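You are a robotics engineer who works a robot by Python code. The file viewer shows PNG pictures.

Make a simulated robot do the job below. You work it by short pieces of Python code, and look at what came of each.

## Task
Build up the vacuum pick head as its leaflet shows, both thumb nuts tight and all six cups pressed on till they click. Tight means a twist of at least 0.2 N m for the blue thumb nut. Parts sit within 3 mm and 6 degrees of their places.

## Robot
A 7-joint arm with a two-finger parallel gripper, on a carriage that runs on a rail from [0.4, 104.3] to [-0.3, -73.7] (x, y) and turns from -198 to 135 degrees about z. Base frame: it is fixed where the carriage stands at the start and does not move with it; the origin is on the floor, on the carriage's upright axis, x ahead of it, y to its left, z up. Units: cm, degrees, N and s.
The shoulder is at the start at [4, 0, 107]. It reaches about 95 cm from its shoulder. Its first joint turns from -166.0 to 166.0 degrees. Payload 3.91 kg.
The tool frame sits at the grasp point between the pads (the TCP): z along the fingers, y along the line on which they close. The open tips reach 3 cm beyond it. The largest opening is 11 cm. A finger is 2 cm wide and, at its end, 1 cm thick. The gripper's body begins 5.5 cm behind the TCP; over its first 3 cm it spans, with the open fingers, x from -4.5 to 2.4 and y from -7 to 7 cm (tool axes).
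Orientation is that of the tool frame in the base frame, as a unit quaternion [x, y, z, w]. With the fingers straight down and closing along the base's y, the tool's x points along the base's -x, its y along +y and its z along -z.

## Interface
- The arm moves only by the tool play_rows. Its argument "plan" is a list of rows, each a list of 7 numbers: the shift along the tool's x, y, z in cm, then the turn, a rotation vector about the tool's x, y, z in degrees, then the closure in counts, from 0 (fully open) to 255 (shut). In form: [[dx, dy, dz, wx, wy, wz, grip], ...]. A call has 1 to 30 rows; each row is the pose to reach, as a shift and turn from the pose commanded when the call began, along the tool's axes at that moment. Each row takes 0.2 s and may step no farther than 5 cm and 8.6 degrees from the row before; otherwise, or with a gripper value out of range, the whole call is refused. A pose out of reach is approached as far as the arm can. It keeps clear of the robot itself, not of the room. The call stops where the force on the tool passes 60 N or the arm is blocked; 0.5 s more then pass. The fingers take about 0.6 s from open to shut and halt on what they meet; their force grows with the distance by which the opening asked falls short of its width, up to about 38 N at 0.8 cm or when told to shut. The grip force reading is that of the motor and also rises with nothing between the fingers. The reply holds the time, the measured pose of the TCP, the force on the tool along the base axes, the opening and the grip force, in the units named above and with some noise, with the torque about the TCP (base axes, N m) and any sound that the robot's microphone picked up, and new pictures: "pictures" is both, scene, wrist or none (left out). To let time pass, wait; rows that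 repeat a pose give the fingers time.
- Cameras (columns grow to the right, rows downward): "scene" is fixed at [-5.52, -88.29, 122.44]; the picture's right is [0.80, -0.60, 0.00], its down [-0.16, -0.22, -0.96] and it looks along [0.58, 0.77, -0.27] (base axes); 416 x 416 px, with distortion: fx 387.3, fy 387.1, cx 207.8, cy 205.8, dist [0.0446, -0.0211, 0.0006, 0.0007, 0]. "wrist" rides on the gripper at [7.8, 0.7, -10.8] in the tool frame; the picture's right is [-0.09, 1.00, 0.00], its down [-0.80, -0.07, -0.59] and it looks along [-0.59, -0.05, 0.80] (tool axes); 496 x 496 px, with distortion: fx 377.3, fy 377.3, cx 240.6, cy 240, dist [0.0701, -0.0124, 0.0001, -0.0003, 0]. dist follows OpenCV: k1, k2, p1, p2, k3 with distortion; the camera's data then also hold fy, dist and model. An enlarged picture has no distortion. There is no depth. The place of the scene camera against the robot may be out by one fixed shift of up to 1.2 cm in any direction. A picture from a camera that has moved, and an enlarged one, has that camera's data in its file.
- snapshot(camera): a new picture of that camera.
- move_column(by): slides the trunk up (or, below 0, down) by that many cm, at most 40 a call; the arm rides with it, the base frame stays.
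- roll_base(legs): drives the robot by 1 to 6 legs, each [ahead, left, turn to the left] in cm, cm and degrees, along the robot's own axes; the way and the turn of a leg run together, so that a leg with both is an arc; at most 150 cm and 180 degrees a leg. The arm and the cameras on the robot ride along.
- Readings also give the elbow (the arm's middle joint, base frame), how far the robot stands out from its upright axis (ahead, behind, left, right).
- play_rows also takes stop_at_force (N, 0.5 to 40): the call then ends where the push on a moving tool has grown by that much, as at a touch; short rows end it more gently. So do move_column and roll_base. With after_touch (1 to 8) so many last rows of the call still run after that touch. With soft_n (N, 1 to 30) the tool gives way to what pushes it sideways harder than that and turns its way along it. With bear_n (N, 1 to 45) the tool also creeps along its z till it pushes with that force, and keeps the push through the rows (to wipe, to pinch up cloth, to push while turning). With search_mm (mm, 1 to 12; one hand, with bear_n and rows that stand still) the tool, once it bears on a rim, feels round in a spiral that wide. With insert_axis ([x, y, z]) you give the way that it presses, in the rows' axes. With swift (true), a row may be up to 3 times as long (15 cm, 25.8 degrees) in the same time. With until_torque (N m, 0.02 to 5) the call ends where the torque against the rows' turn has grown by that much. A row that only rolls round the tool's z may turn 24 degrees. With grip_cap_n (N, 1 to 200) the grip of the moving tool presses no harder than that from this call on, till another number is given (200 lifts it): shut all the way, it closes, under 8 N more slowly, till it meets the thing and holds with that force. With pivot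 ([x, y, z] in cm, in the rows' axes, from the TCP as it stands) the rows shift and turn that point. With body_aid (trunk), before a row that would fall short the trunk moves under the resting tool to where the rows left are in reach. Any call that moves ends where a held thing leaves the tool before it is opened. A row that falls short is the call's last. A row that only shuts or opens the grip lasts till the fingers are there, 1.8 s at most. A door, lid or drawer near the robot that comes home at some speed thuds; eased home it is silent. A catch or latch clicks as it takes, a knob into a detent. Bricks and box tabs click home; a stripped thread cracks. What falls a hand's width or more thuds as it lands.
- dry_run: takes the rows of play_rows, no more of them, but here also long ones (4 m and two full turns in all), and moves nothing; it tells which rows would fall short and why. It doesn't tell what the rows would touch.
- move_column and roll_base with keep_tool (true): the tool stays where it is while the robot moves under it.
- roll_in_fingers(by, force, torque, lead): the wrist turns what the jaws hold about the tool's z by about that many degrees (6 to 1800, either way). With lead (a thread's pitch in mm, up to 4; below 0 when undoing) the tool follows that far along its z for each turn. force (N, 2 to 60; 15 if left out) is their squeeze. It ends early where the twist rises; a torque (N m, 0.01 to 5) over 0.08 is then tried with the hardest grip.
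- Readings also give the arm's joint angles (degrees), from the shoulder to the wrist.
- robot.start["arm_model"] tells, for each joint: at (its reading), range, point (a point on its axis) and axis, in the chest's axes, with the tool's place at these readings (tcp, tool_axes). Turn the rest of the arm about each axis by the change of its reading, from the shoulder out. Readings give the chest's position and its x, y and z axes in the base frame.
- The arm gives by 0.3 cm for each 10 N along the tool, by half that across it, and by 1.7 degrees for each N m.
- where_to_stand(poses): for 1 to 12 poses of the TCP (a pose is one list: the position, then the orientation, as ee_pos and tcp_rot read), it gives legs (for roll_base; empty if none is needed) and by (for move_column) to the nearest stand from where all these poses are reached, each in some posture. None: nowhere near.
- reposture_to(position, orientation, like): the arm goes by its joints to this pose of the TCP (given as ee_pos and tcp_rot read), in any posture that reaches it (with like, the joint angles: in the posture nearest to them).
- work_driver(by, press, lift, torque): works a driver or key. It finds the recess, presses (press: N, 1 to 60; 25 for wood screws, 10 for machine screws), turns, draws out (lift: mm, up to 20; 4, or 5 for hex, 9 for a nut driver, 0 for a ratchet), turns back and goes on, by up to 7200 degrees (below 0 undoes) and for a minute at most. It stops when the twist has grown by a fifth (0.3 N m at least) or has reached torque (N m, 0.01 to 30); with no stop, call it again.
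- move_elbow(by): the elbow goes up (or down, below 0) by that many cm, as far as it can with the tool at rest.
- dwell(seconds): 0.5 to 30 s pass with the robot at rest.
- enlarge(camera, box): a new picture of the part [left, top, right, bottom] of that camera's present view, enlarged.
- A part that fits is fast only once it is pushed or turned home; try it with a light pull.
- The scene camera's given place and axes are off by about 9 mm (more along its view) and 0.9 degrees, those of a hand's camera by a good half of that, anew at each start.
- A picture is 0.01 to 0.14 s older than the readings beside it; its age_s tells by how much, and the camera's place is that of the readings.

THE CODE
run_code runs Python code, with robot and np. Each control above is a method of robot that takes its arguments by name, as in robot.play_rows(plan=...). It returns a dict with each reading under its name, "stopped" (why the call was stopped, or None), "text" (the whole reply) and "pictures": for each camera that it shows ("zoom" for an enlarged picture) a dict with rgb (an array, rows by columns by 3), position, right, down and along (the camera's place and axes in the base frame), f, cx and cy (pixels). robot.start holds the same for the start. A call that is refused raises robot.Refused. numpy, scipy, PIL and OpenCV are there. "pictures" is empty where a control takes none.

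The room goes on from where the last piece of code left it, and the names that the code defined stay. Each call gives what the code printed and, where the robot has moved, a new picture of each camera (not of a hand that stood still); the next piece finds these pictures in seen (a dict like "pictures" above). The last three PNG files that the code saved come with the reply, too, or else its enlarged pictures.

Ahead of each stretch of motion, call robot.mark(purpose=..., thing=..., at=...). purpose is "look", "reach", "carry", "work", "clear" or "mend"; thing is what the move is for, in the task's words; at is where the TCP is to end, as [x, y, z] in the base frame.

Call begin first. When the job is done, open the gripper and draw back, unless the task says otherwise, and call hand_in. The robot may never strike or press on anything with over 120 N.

Request:
begin()

```text
The code runs in /workdir/runs/start0.
time_s: 0.0
ee_pos: [23.17, -37.97, 118.11]
tcp_rot: [-0.001, 1.0, 0.0, 0.0]
wrist_force: [-0.2, 0.0, 0.9]
ft_torque: [0.0, -0.04, -0.03]
opening: 10.99
finger_force: 0.0
joint angles: [18.0, 6.8, -49.0, 100.8, 5.3, 74.8, -68.3]
elbow: [10.02, -4.78, 144.56]
trunk travel left (down, up): [-51.5, 7.5]
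robot x, y, heading: [0.2, 0.32, 0.0]
stands out: [28.4, 20.9, 125.4, 94.7]
chest position: [0.02, 0.04, 107.08]
chest axes: [[1.0, 0.0, 0.0], [0.0, 1.0, 0.0], [0.0, 0.0, 1.0]]
at 0 s; pictures: scene, wrist
```

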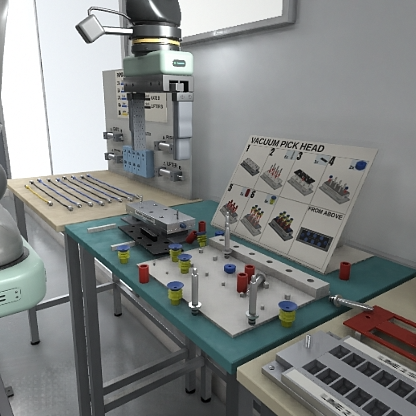

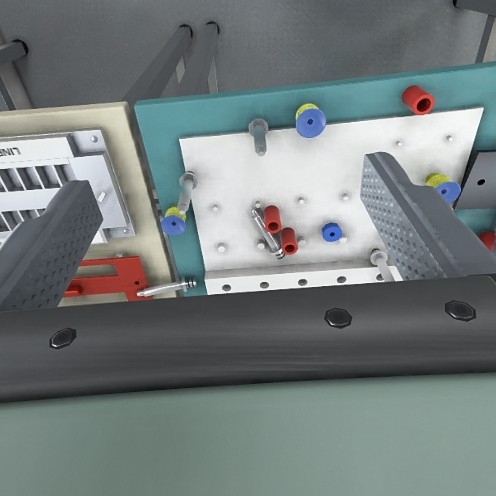

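```python
import numpy as np, cv2
from PIL import Image
print(robot.start.keys())
print(robot.start['arm_model'])
def sv(p,name,s=1):
    im=Image.fromarray(p['rgb'] if isinstance(p,dict) else p)
    if s!=1: im=im.resize((int(im.width*s),int(im.height*s)),Image.LANCZOS)
    im.save(name)
z=robot.enlarge(camera='scene',box=[205,125,385,285])
print({k:(v if k!='rgb' else v.shape) for k,v in z['pictures']['zoom'].items()})
sv(z['pictures']['zoom'],'a.png',2)
z=robot.enlarge(camera='scene',box=[90,190,230,330])
sv(z['pictures']['zoom'],'b.png',2)
z=robot.enlarge(camera='scene',box=[200,200,380,360])
sv(z['pictures']['zoom'],'c.png',2)
```

```text
dict_keys(['stopped', 'text', 'time_s', 'ee_pos', 'tcp_rot', 'wrist_force', 'ft_torque', 'opening', 'finger_force', 'joint angles', 'elbow', 'trunk travel left (down, up)', 'robot x, y, heading', 'stands out', 'chest position', 'chest axes', 'pictures', 'arm_model'])
{'at': [18.02, 6.83, -49.05, 100.78, 5.33, 74.78, -68.27], 'range': [[-164.0, 164.0], [-84.0, 118.0], [-147.0, 147.0], [2.0, 147.0], [-164.0, 164.0], [-115.0, 115.0], [-172.0, 172.0]], 'point': [[4.0, 0.0, -16.0], [4.0, 0.0, 0.0], [5.29, -0.42, 11.32], [9.75, -4.87, 37.44], [14.56, -15.99, 38.05], [23.31, -37.93, 31.62], [23.31, -37.93, 24.62]], 'axis': [[0.0, 0.0, -1.0], [0.3093, 0.951, 0.0], [0.1131, -0.0368, 0.9929], [0.9159, 0.3913, -0.0898], [0.3573, -0.8964, -0.2623], [0.9289, 0.3703, -0.0001], [0.0, -0.0003, -1.0]], 'slides': [False, False, False, False, False, False, False], 'tcp': [23.31, -37.94, 11.12], 'tool_axes': [[-1.0, 0.0, 0.0], [0.0, 1.0, -0.0003], [0.0, -0.0003, -1.0]]}
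{'position': array([ -5.52, -88.29, 122.44]), 'right': array([ 0.7999, -0.6001,  0.    ]), 'down': array([-0.1631, -0.2174, -0.9624]), 'along': array([ 0.5776,  0.7698, -0.2717]), 'f': 903.4, 'cx': 6.5, 'cy': 209.7, 'age_s': 0.084, 'rgb': (416, 416, 3)}
at 0 s; pictures: a.png, b.png, c.png
```

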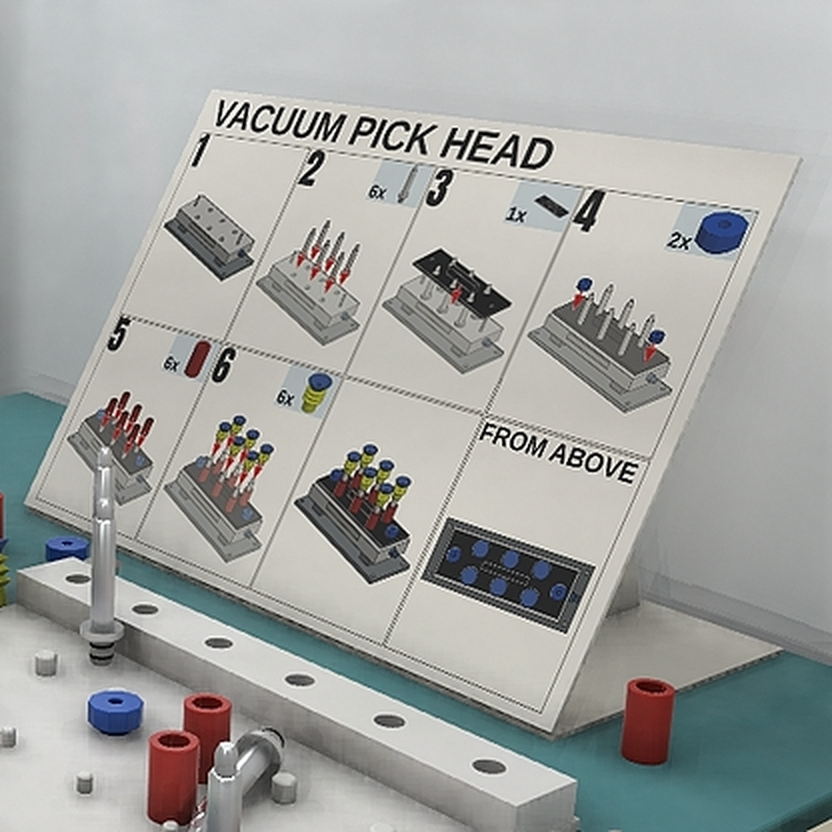

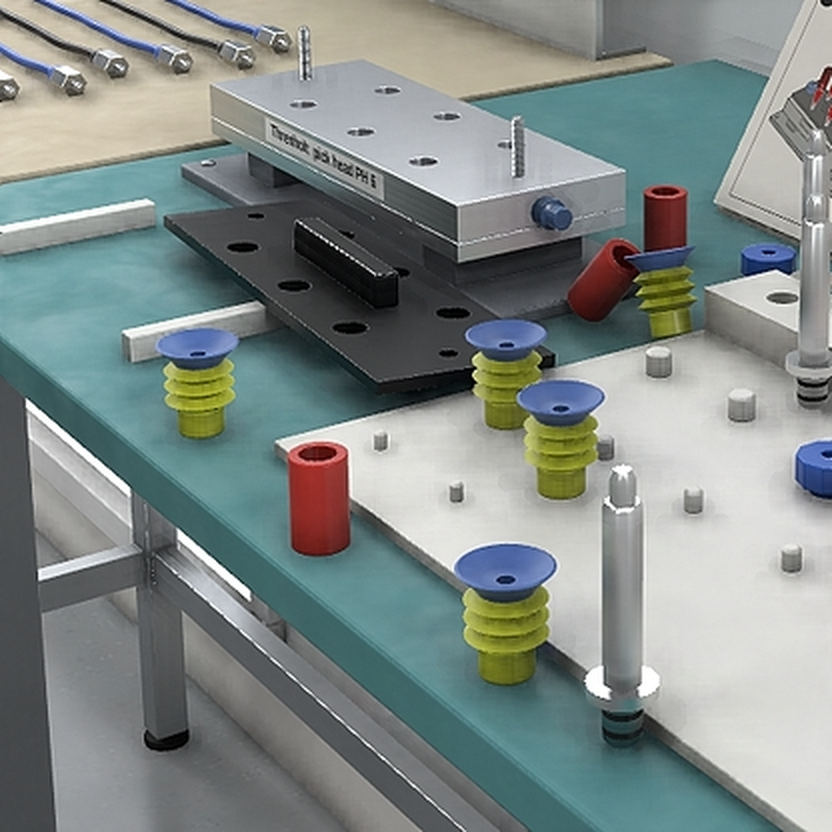

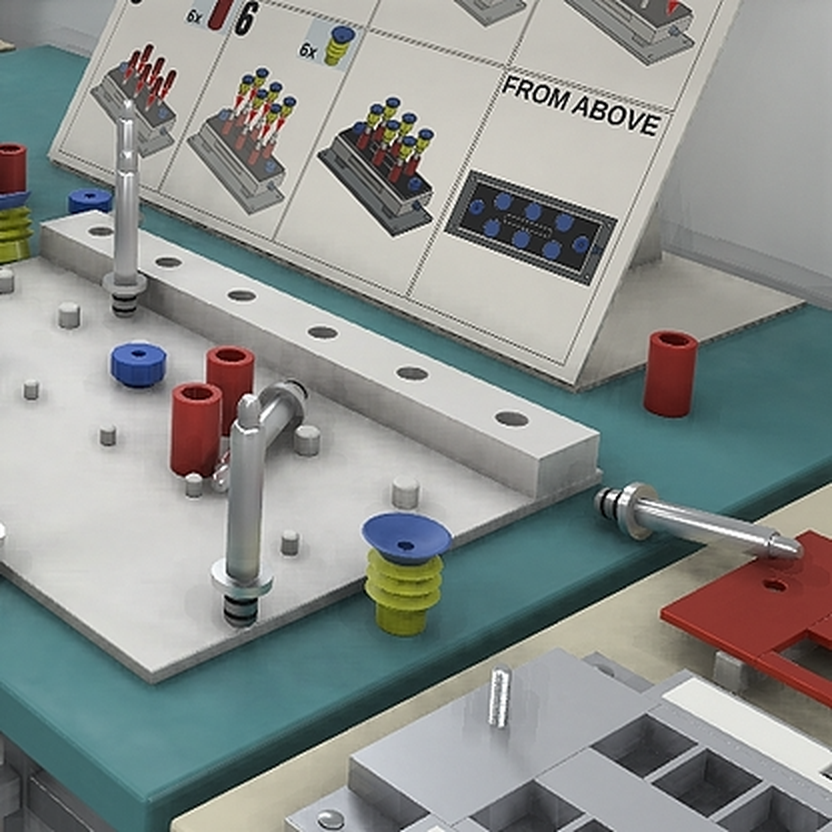

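```python
def zoom(cam,box,name=None,s=2):
    z=robot.enlarge(camera=cam,box=[int(b) for b in box])['pictures']['zoom']
    if name: sv(z,name,s)
    return z
zoom('scene',[235,145,305,215],'a.png')
zoom('scene',[292,150,362,220],'b.png')
zoom('scene',[212,185,282,255],'c.png')
```

```text
at 0 s; pictures: a.png, b.png, c.png
```

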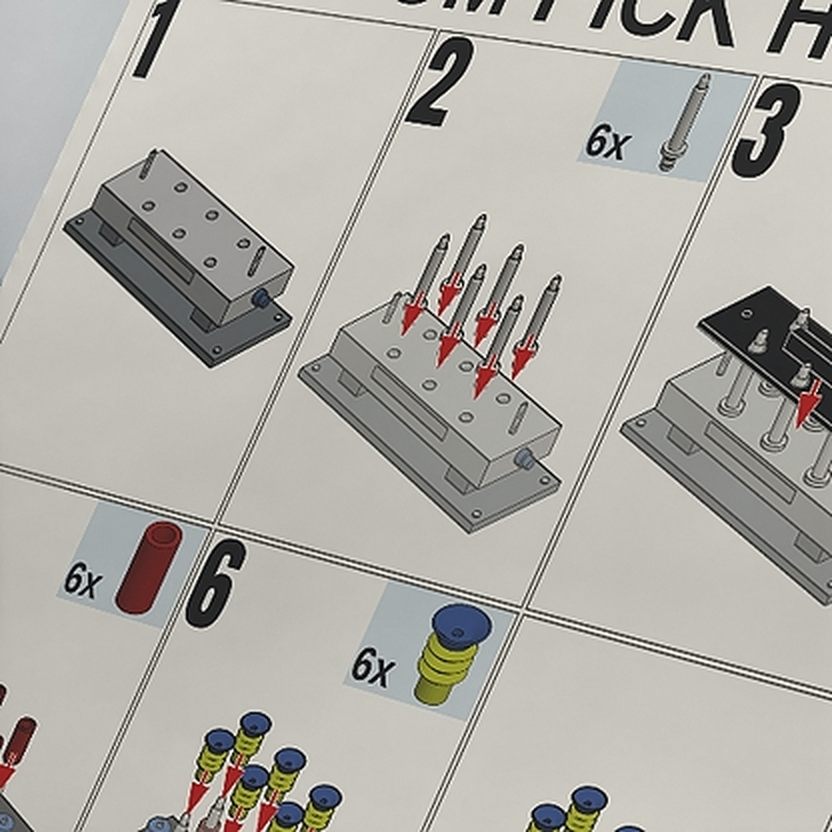

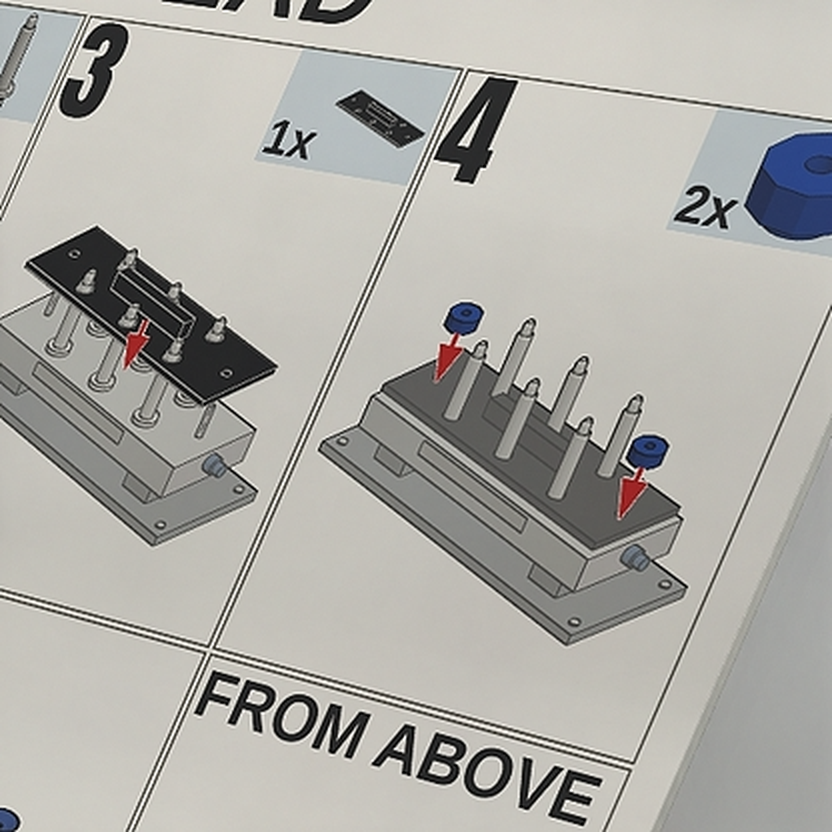

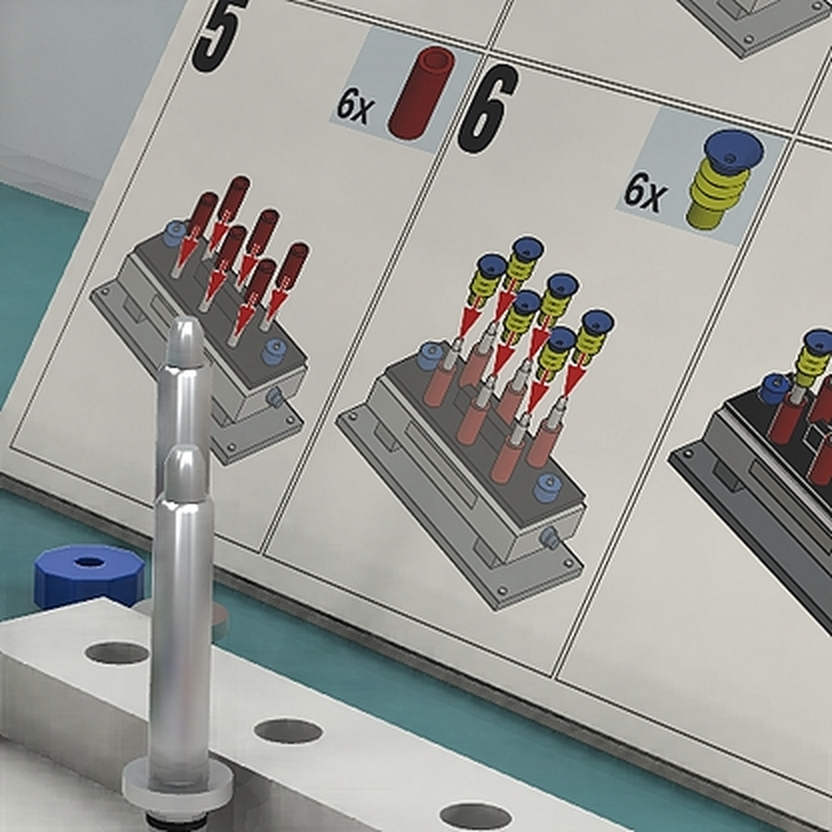

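```python
zoom('scene',[265,195,345,275],'a.png')
zoom('wrist',[130,80,340,310],'b.png')
zoom('wrist',[290,70,496,300],'c.png')
```

```text
at 0 s; pictures: a.png, b.png, c.png
```

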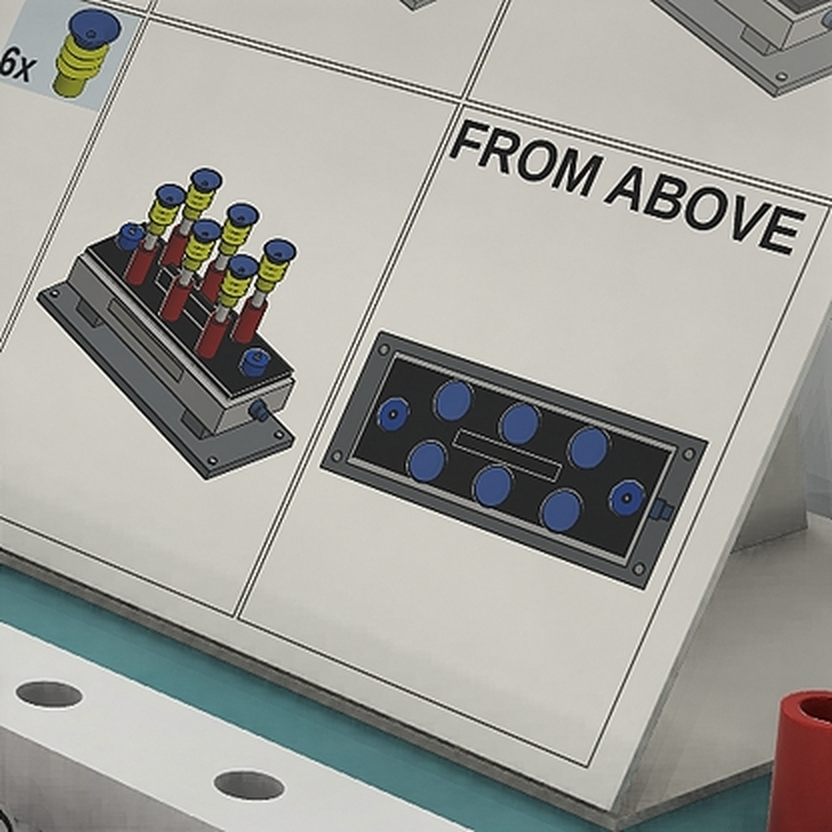

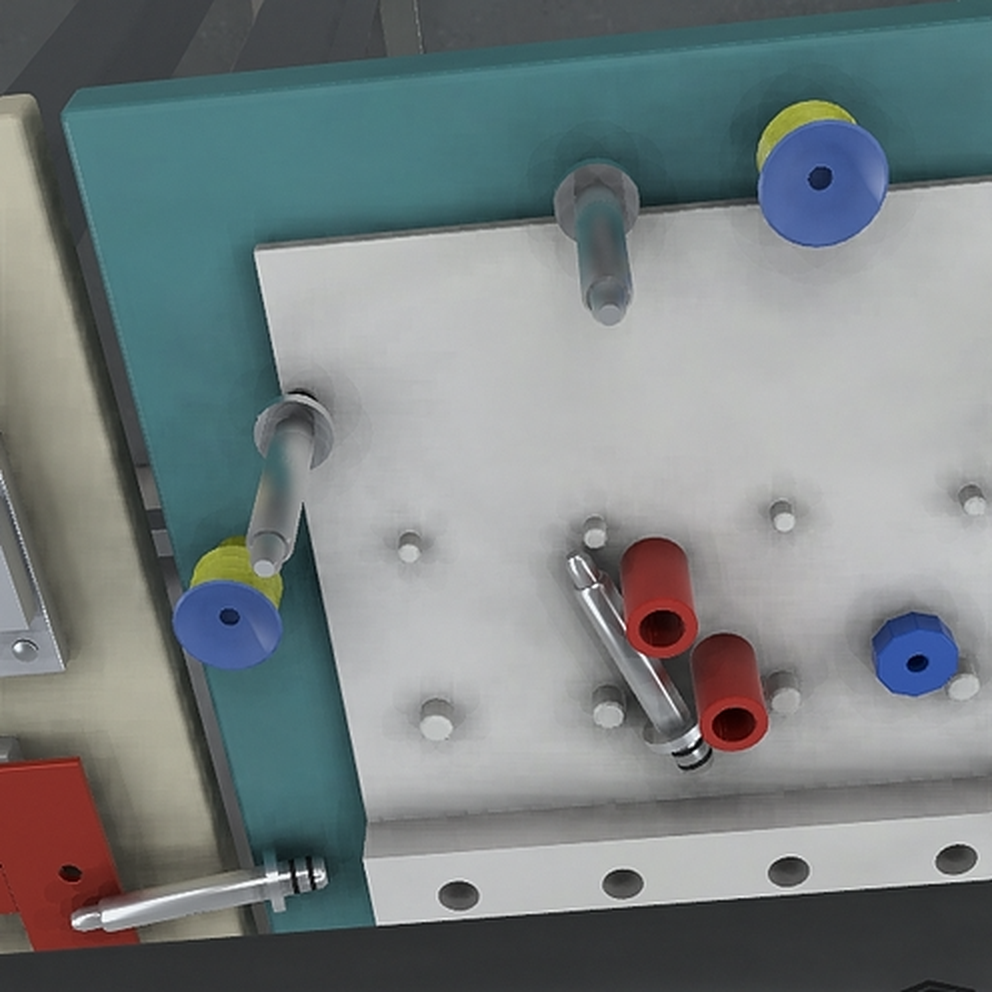

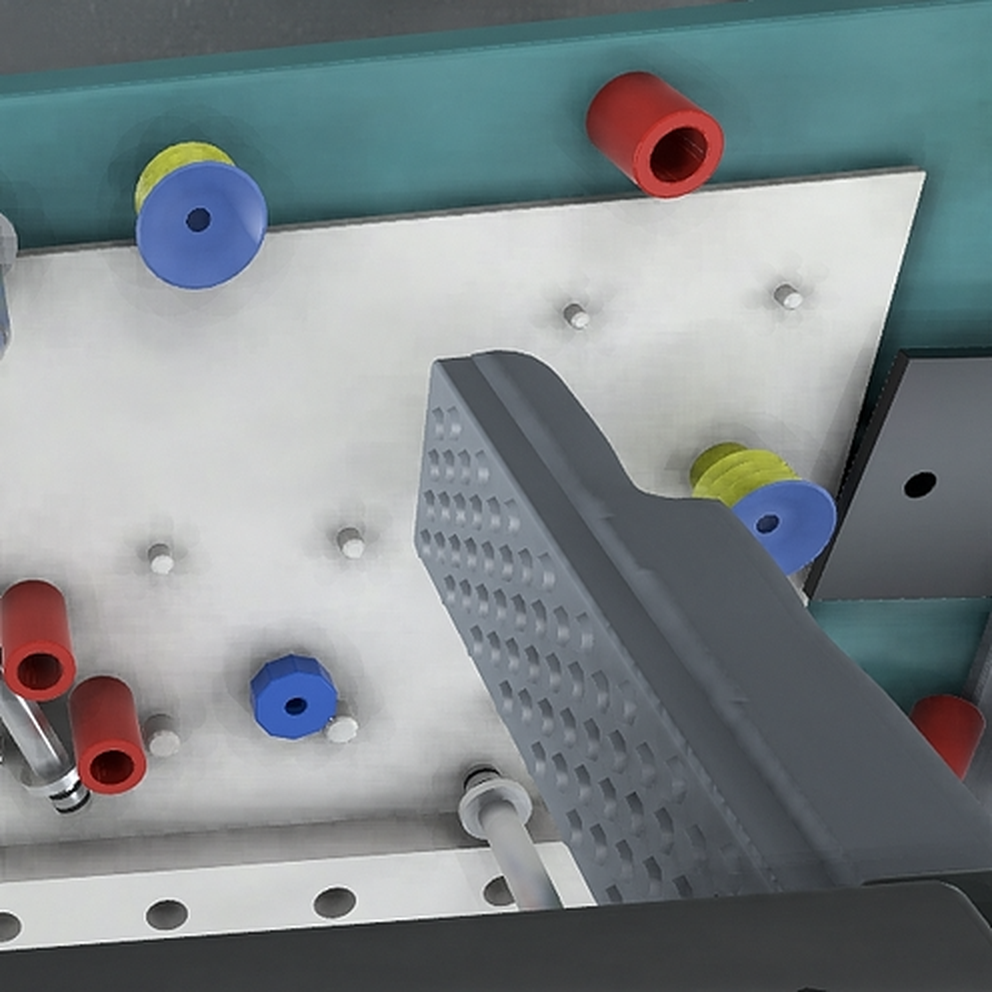

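```python
import time
from scipy.spatial.transform import Rotation as Rot
S0=robot.start['pictures']['scene']; W0=robot.start['pictures']['wrist']
for p in (S0,W0): print({k:(v if k!='rgb' else v.shape) for k,v in p.items()})
print(robot.start['text'])
zs1=zoom('scene',[90,190,230,330]); zs2=zoom('scene',[200,200,380,360])
zw1=zoom('wrist',[130,80,340,310]); zw2=zoom('wrist',[290,70,496,300])
for p in (zs1,zs2,zw1,zw2): print({k:(v if k!='rgb' else v.shape) for k,v in p.items()})
def ray(p,u,v):
    if 'dist' in p:
        K=np.array([[p['f'],0,p['cx']],[0,p.get('fy',p['f']),p['cy']],[0,0,1]])
        x,y=cv2.undistortPoints(np.array([[[u,v]]],float),K,np.array(p['dist'],float))[0,0]
    else:
        x,y=(u-p['cx'])/p['f'],(v-p['cy'])/p['f']
    d=x*np.array(p['right'])+y*np.array(p['down'])+np.array(p['along'])
    return np.array(p['position'],float),d/np.linalg.norm(d)
def tri(rs):
    A=np.zeros((3,3));b=np.zeros(3)
    for o,d in rs:
        M=np.eye(3)-np.outer(d,d);A+=M;b+=M@o
    P=np.linalg.solve(A,b)
    return P,[round(float(np.linalg.norm(np.cross(P-o,d))),2) for o,d in rs]
def onz(r,z):
    o,d=r; return o+d*(z-o[2])/d[2]
def r2(p,u,v,s=2): return ray(p,(u+.5)/s-.5,(v+.5)/s-.5)
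np.set_printoptions(precision=2,suppress=True,linewidth=160)
for n,a,b in [('traycorner',r2(zs2,153,676),r2(zw1,256,249)),('hole1',r2(zs2,512,418),r2(zw1,458,895)),('hole2',r2(zs2,411,373),r2(zw1,622,884)),('nut',r2(zs2,138,353),r2(zw1,917,662)),('stemB',r2(zs2,248,397),r2(zw1,264,567)),('stemA',r2(zs1,622,467),r2(zw1,609,313)),('sleeve',r2(zs1,318,452),r2(zw2,678,153)),('traycorner2',r2(zs1,276,443),r2(zw2,924,173)),('tablecorner',r2(zs2,150,800),r2(zw1,64,115))]:
    print(n,*tri([a,b]))
```

```text
{'position': array([ -5.52, -88.29, 122.44]), 'right': array([ 0.7999, -0.6001,  0.    ]), 'down': array([-0.1631, -0.2174, -0.9624]), 'along': array([ 0.5776,  0.7698, -0.2717]), 'f': 387.3, 'cx': 207.8, 'cy': 205.8, 'fy': 387.1, 'dist': array([ 0.0446, -0.0211,  0.0006,  0.0007,  0.    ]), 'model': 'radial', 'age_s': 0.084, 'rgb': (416, 416, 3)}
{'position': array([ 15.69, -37.28, 129.04]), 'right': array([8.850e-02, 9.961e-01, 7.000e-04]), 'down': array([ 0.8008, -0.0716,  0.5946]), 'along': array([ 0.5924, -0.052 , -0.804 ]), 'f': 377.3, 'cx': 240.6, 'cy': 240.0, 'fy': 377.3, 'dist': array([ 0.0701, -0.0124,  0.0001, -0.0003,  0.    ]), 'model': 'radial', 'age_s': 0.021, 'rgb': (496, 496, 3)}
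time_s: 0.0
ee_pos: [23.17, -37.97, 118.11]
tcp_rot: [-0.001, 1.0, 0.0, 0.0]
wrist_force: [-0.2, 0.0, 0.9]
ft_torque: [0.0, -0.04, -0.03]
opening: 10.99
finger_force: 0.0
joint angles: [18.0, 6.8, -49.0, 100.8, 5.3, 74.8, -68.3]
elbow: [10.02, -4.78, 144.56]
trunk travel left (down, up): [-51.5, 7.5]
robot x, y, heading: [0.2, 0.32, 0.0]
stands out: [28.4, 20.9, 125.4, 94.7]
chest position: [0.02, 0.04, 107.08]
chest axes: [[1.0, 0.0, 0.0], [0.0, 1.0, 0.0], [0.0, 0.0, 1.0]]
{'position': array([ -5.52, -88.29, 122.44]), 'right': array([ 0.7999, -0.6001,  0.    ]), 'down': array([-0.1631, -0.2174, -0.9624]), 'along': array([ 0.5776,  0.7698, -0.2717]), 'f': 1154.5, 'cx': 349.7, 'cy': 47.2, 'age_s': 0.084, 'rgb': (416, 416, 3)}
{'position': array([ -5.52, -88.29, 122.44]), 'right': array([ 0.7999, -0.6001,  0.    ]), 'down': array([-0.1631, -0.2174, -0.9624]), 'along': array([ 0.5776,  0.7698, -0.2717]), 'f': 902.6, 'cx': 18.0, 'cy': 36.1, 'age_s': 0.084, 'rgb': (416, 416, 3)}
{'position': array([ 15.69, -37.28, 129.04]), 'right': array([8.850e-02, 9.961e-01, 7.000e-04]), 'down': array([ 0.8008, -0.0716,  0.5946]), 'along': array([ 0.5924, -0.052 , -0.804 ]), 'f': 821.2, 'cx': 259.9, 'cy': 344.0, 'age_s': 0.021, 'rgb': (496, 496, 3)}
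{'position': array([ 15.69, -37.28, 129.04]), 'right': array([8.850e-02, 9.961e-01, 7.000e-04]), 'down': array([ 0.8008, -0.0716,  0.5946]), 'along': array([ 0.5924, -0.052 , -0.804 ]), 'f': 822.9, 'cx': -51.3, 'cy': 365.4, 'age_s': 0.021, 'rgb': (496, 496, 3)}
traycorner [ 32.04 -45.99  84.35] [0.54, 0.54]
hole1 [ 55.42 -42.84  86.32] [0.53, 0.53]
hole2 [ 55.37 -37.02  86.32] [0.55, 0.55]
nut [ 47.04 -27.09  85.87] [0.47, 0.47]
stemB [ 36.73 -45.43  93.75] [0.53, 0.53]
stemA [ 31.02 -36.41  93.18] [0.46, 0.46]
sleeve [ 29.8  -18.88  87.49] [0.38, 0.38]
traycorner2 [ 32.08 -10.73  84.26] [0.38, 0.38]
tablecorner [ 28.03 -50.58  83.84] [0.56, 0.56]
at 0 s; pictures: 012_zoom.png, 013_zoom.png, 014_zoom.png
```

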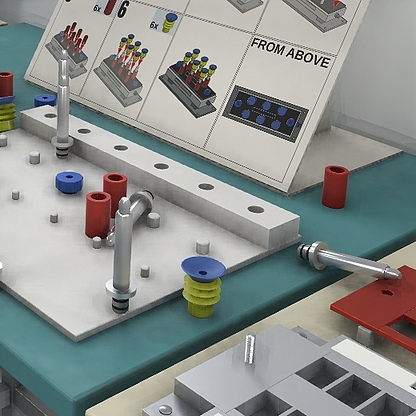

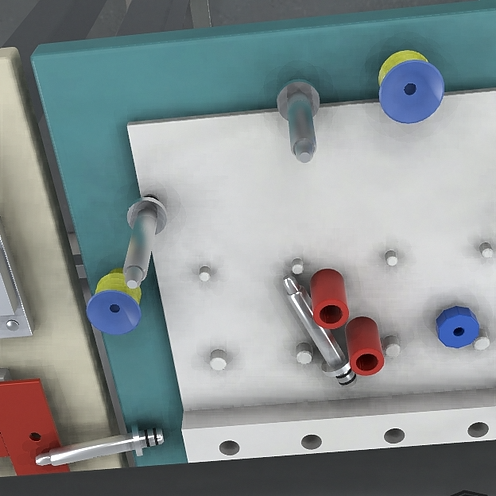

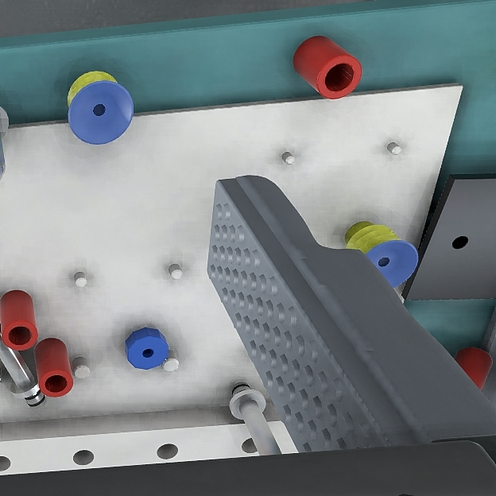

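```python
Z={}
Z['s_head']=zoom('scene',[122,190,197,265],'a.png',2.4)
Z['s_back']=zoom('scene',[170,200,240,270],'b.png',2.4)
Z['s_left']=zoom('scene',[80,200,160,280],'c.png',2.4)
```

```text
at 0 s; pictures: a.png, b.png, c.png
```

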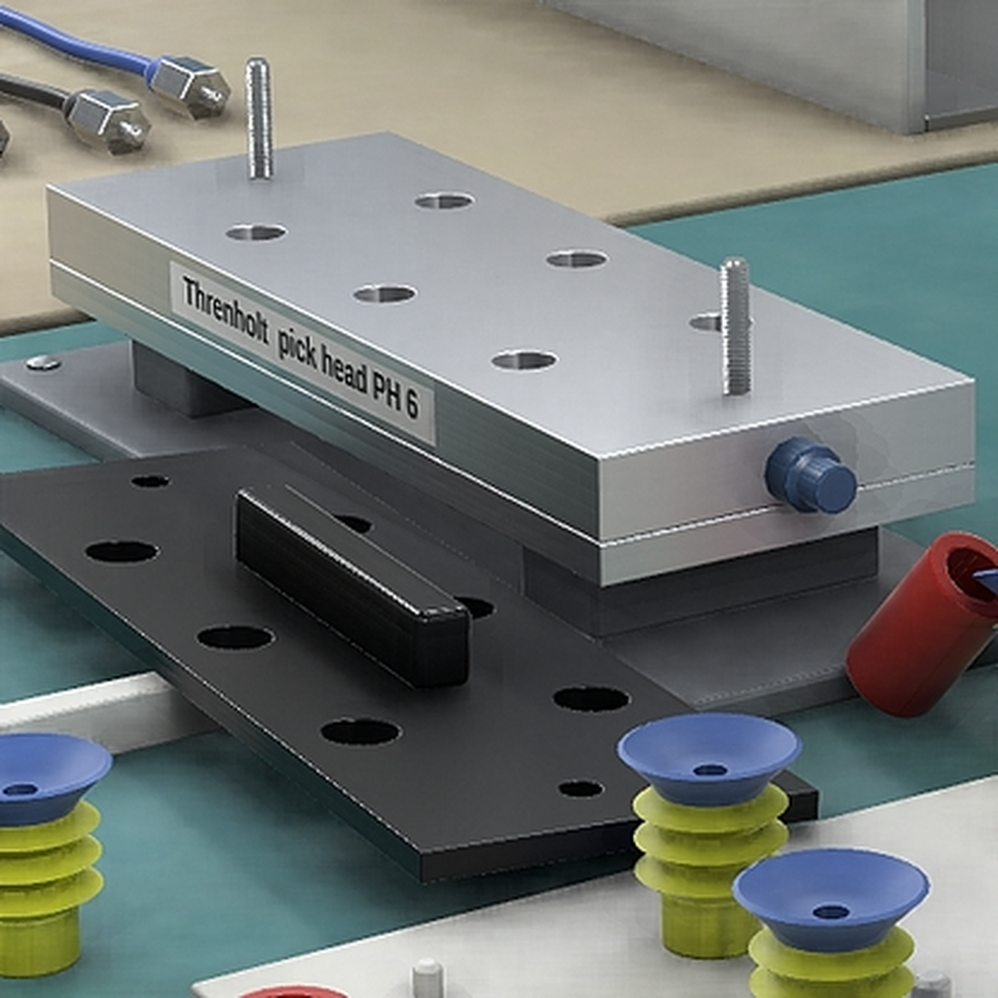

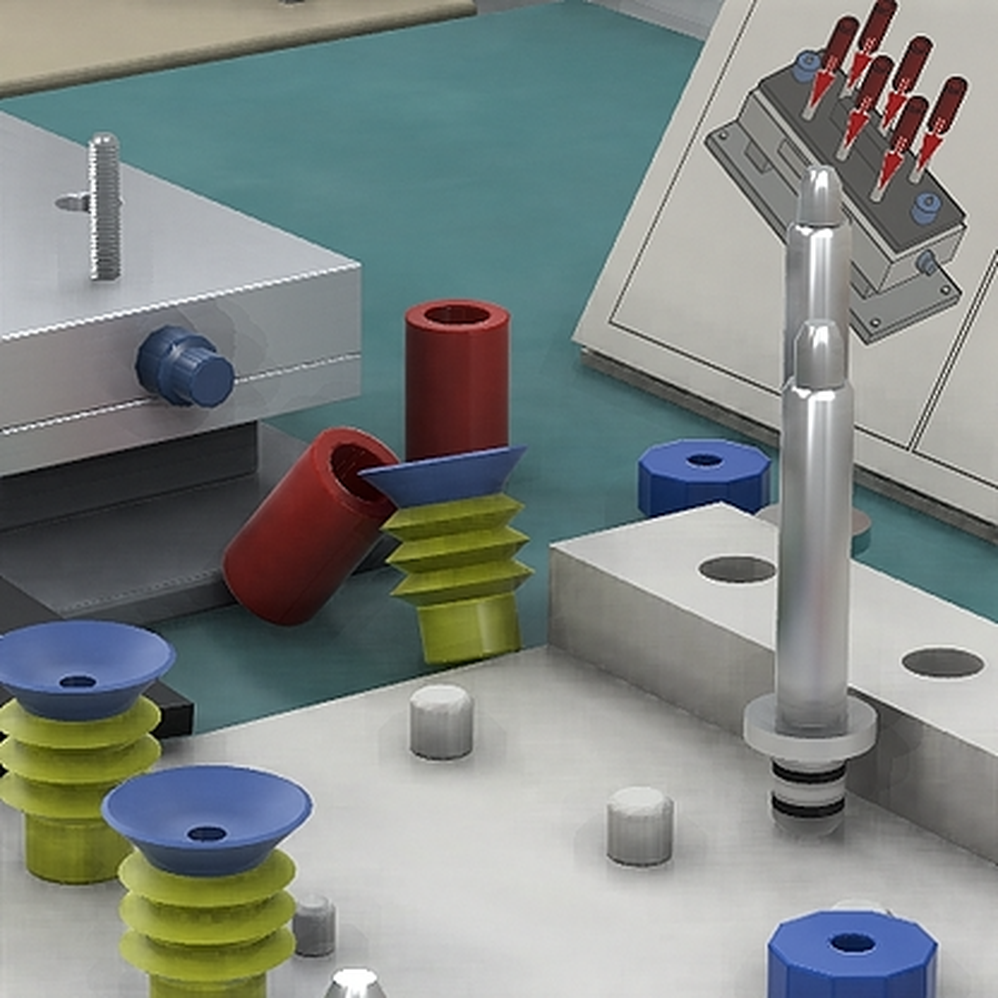

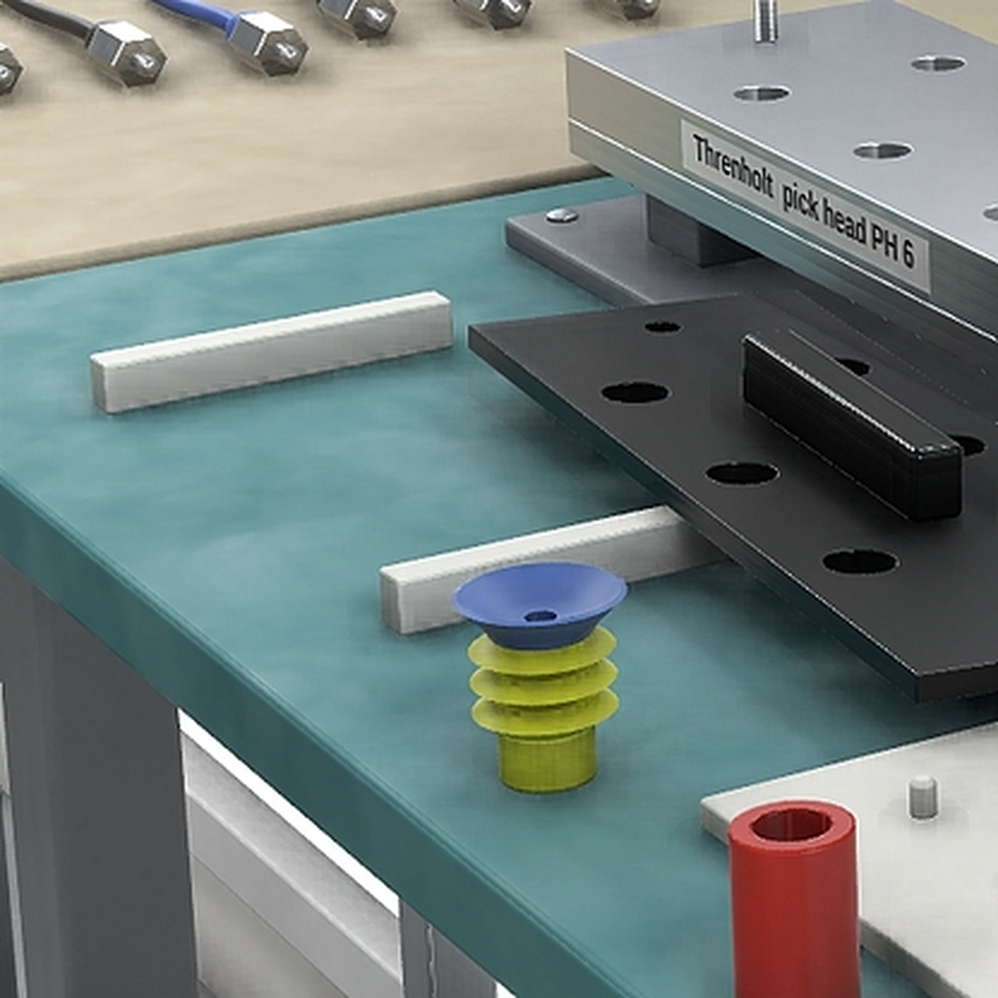

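```python
Z['s_mid']=zoom('scene',[215,255,290,330],'a.png',2.4)
Z['s_right']=zoom('scene',[315,255,390,330],'b.png',2.4)
Z['s_front']=zoom('scene',[135,245,210,320],'c.png',2.4)
```

```text
at 0 s; pictures: a.png, b.png, c.png
```

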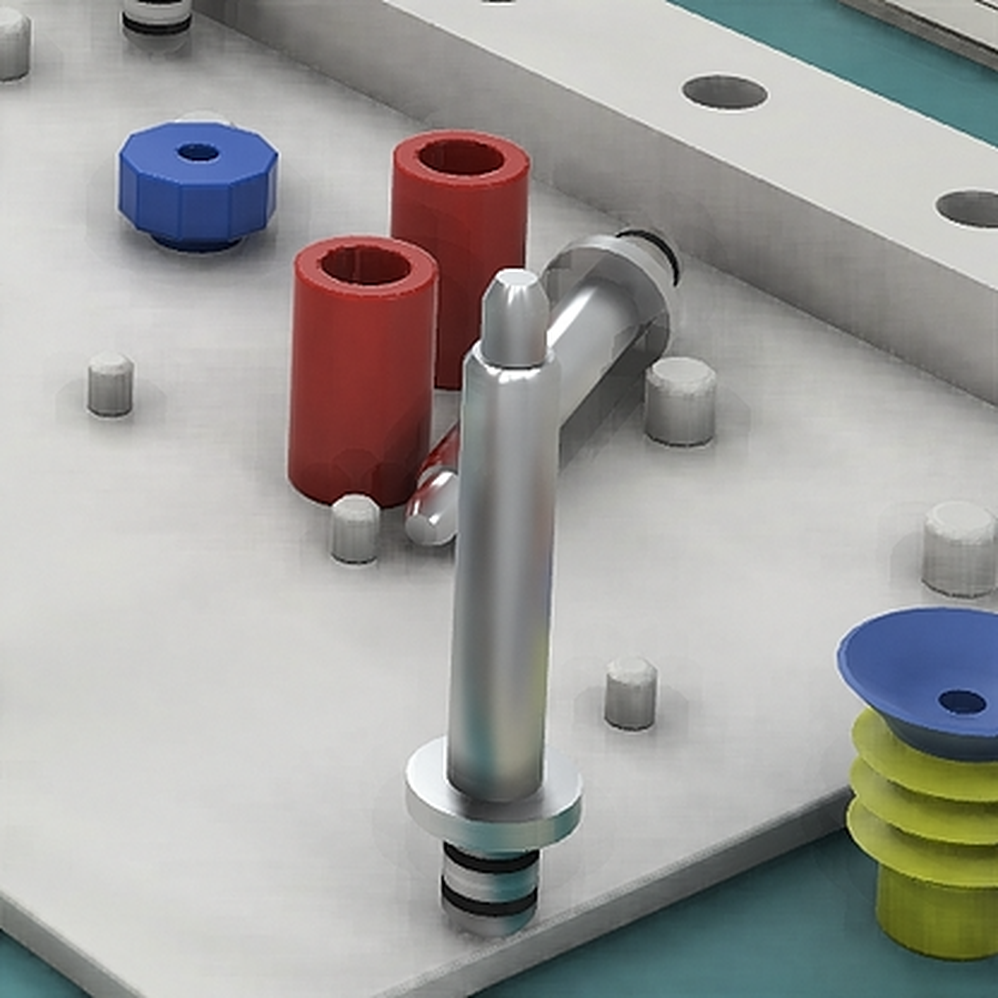

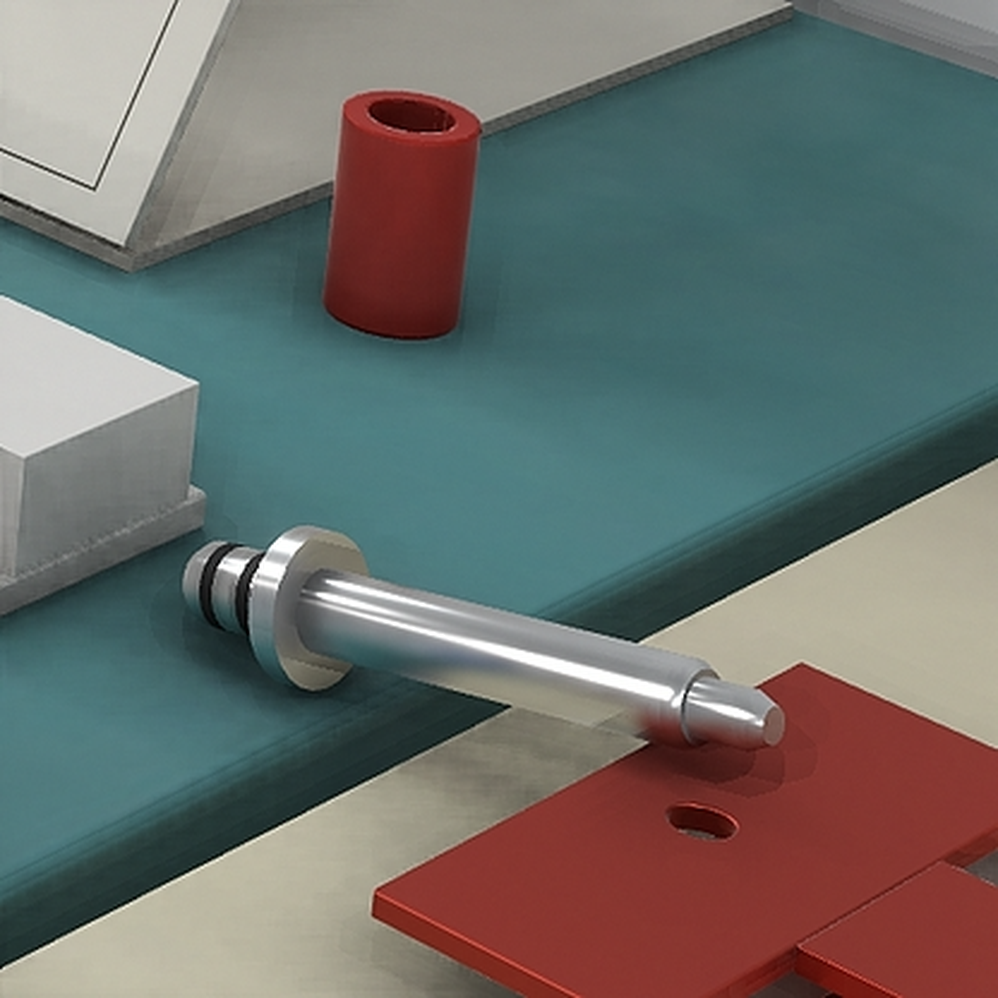

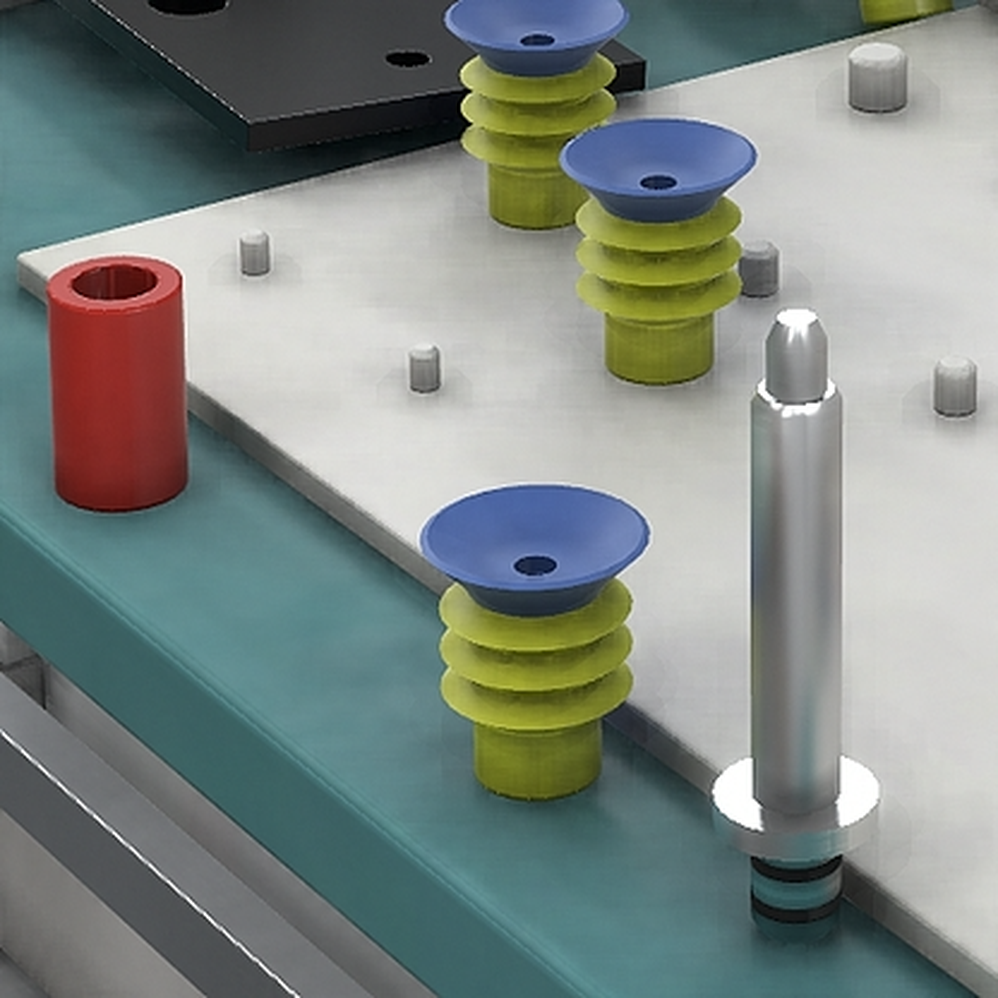

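```python
def R(n,u,v,s=2.4): return r2(Z[n],u,v,s)
def height(rtop,P):
    o,d=rtop; t=((P[:2]-o[:2])@d[:2])/(d[:2]@d[:2]); return o+d*t
def width(r1,r2_,P):
    dist=np.linalg.norm(P-r1[0]); return np.linalg.norm(r1[1]-r2_[1])*dist
T=83.9
A=onz(R('s_front',795,925),T); print('stemA',A,height(R('s_front',797,316),A),'shoulder',height(R('s_front',797,398),A),'flange top',height(R('s_front',796,793),A),'flange bot',height(R('s_front',796,822),A))
print('d shaft',width(R('s_front',751,600),R('s_front',841,600),A+[0,0,5]),'flange',width(R('s_front',712,795),R('s_front',880,795),A+[0,0,2]),'tip',width(R('s_front',765,370),R('s_front',829,370),A+[0,0,9]),'foot',width(R('s_front',751,890),R('s_front',841,890),A))
c=onz(R('s_front',538,768),T); print('cup',c,height(R('s_front',535,537),c),'lip',width(R('s_front',421,537),R('s_front',650,537),c+[0,0,4]),'bell',width(R('s_front',440,650),R('s_front',634,650),c+[0,0,2]),'neck',width(R('s_front',473,760),R('s_front',602,760),c))
s=onz(R('s_front',121,482),T); print('sleeve',s,height(R('s_front',115,282),s),'od',width(R('s_front',48,285),R('s_front',183,282),s+[0,0,4]),'id',width(R('s_front',72,282),R('s_front',158,282),s+[0,0,4]))
n=onz(R('s_mid',198,233),T+.4); print('nut',n,height(R('s_mid',198,152),n),width(R('s_mid',119,160),R('s_mid',278,160),n))
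print('stemB',onz(R('s_mid',489,918),T+.4))
print('stemE',onz(R('s_back',808,828),T+.4))
print('stemF tip',onz(R('s_back',820,170),T+9.3))
print('nut2',onz(R('s_back',703,460),T+1.6))
print('sleeve back',onz(R('s_back',458,315),T+3.6),'lean base',onz(R('s_back',270,590),T+.5),'cup lean',onz(R('s_back',472,650),T+.1))
print('cups',onz(R('s_front',545,205),T+.4),onz(R('s_front',660,358),T+.4),onz(R('s_left',547,772),T),onz(R('s_mid',945,925),T))
print('sleeve right',onz(R('s_right',392,310),T))
print('stemD',onz(R('s_right',195,575),T+1),onz(R('s_right',772,724),T+1.5))
for z in (89,90):
  print('head',z,[onz(R('s_head',*uv),z) for uv in [(256,232),(385,293),(524,360),(444,201),(577,259),(722,322),(260,177),(738,391),(48,186),(601,457),(974,379),(386,131)]])
print('base',onz(R('s_left',507,245),T), onz(R('s_head',720,737),T))
print('plate',[onz(R('s_head',*uv),85.6) for uv in [(122,551),(235,637),(360,731),(591,699),(150,482),(580,789),(420,853),(818,792)]],onz(R('s_left',468,326),85.6))
print('rails',onz(R('s_left',105,413),T),onz(R('s_left',452,345),T),onz(R('s_left',402,633),T))
print('leaflet',onz(R('s_back',580,362),T),onz(R('s_right',132,270),T),onz(R('s_right',792,15),T))
```

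```text
stemA [ 30.46 -36.32  83.9 ] [ 30.55 -36.38  93.04] shoulder [ 30.54 -36.37  91.85] flange top [ 30.49 -36.34  85.94] flange bot [ 30.48 -36.33  85.49]
d shaft 1.2165964991840277 flange 2.2975465774593506 tip 0.850621499592496 foot 1.2425227653355082
cup [ 29.89 -30.6   83.9 ] [ 29.93 -30.62  87.61] lip 3.2762400730924717 bell 2.7973225862929794 neck 1.874872456493477
sleeve [ 29.34 -18.81  83.9 ] [ 29.39 -18.84  87.43] od 2.1377854984636793 id 1.3623461940827708
nut [ 46.46 -27.26  84.3 ] [ 46.45 -27.24  85.79] 2.6896502444782455
stemB [ 36.29 -45.29  84.3 ]
stemE [ 50.96 -20.72  84.3 ]
stemF tip [ 57.25 -13.27  93.2 ]
nut2 [59.1  -7.57 85.5 ]
sleeve back [57.06 -2.14 87.5 ] lean base [49.81 -5.96 84.4 ] cup lean [51.66 -9.97 84.  ]
cups [ 40.33 -14.34  84.3 ] [ 38.46 -20.91  84.3 ] [30.26 -6.8  83.9 ] [ 41.43 -48.57  83.9 ]
sleeve right [ 65.26 -43.78  83.9 ]
stemD [ 53.73 -48.33  84.9 ] [ 55.8  -56.05  85.4 ]
head 89 [array([47.81, 17.5 , 89.  ]), array([47.8 , 11.26, 89.  ]), array([47.75,  4.99, 89.  ]), array([52.69, 17.22, 89.  ]), array([52.68, 11.02, 89.  ]), array([52.68,  4.8 , 89.  ]), array([50.17, 21.82, 89.  ]), array([50.26,  0.35, 89.  ]), array([45.67, 24.17, 89.  ]), array([45.65, -1.7 , 89.  ]), array([54.75, -1.96, 89.  ]), array([54.76, 23.84, 89.  ])]
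head 90 [array([46.22, 14.34, 90.  ]), array([46.21,  8.28, 90.  ]), array([46.16,  2.2 , 90.  ]), array([50.95, 14.06, 90.  ]), array([50.94,  8.05, 90.  ]), array([50.94,  2.02, 90.  ]), array([48.5 , 18.53, 90.  ]), array([48.6, -2.3, 90. ]), array([44.14, 20.8 , 90.  ]), array([44.12, -4.29, 90.  ]), array([52.95, -4.54, 90.  ]), array([52.96, 20.49, 90.  ])]
base [43.9  24.68 83.9 ] [46.13 -5.25 83.9 ]
plate [array([39.42,  7.81, 85.6 ]), array([38.92,  1.66, 85.6 ]), array([38.44, -4.46, 85.6 ]), array([42.9 , -5.68, 85.6 ]), array([41.96, 11.6 , 85.6 ]), array([40.32, -9.57, 85.6 ]), array([ 36.4 , -10.47,  85.6 ]), array([ 43.82, -12.38,  85.6 ])] [38.32 14.44 85.6 ]
rails [30.86 18.37 83.9 ] [39.42 18.07 83.9 ] [30.9   1.51 83.9 ]
leaflet [63.7   2.49 83.9 ] [ 63.07 -40.27  83.9 ] [ 81.97 -40.93  83.9 ]
at 0 s; pictures: none, as the robot has not moved
```

```python
Z['s_grip']=zoom('scene',[110,60,230,180],'a.png',2.4)
Z['s_grip2']=zoom('scene',[55,0,235,180],'b.png',2.4)
Z['w_f']=zoom('wrist',[0,150,170,320],'c.png',2)
```

```text
at 0 s; pictures: a.png, b.png, c.png
```

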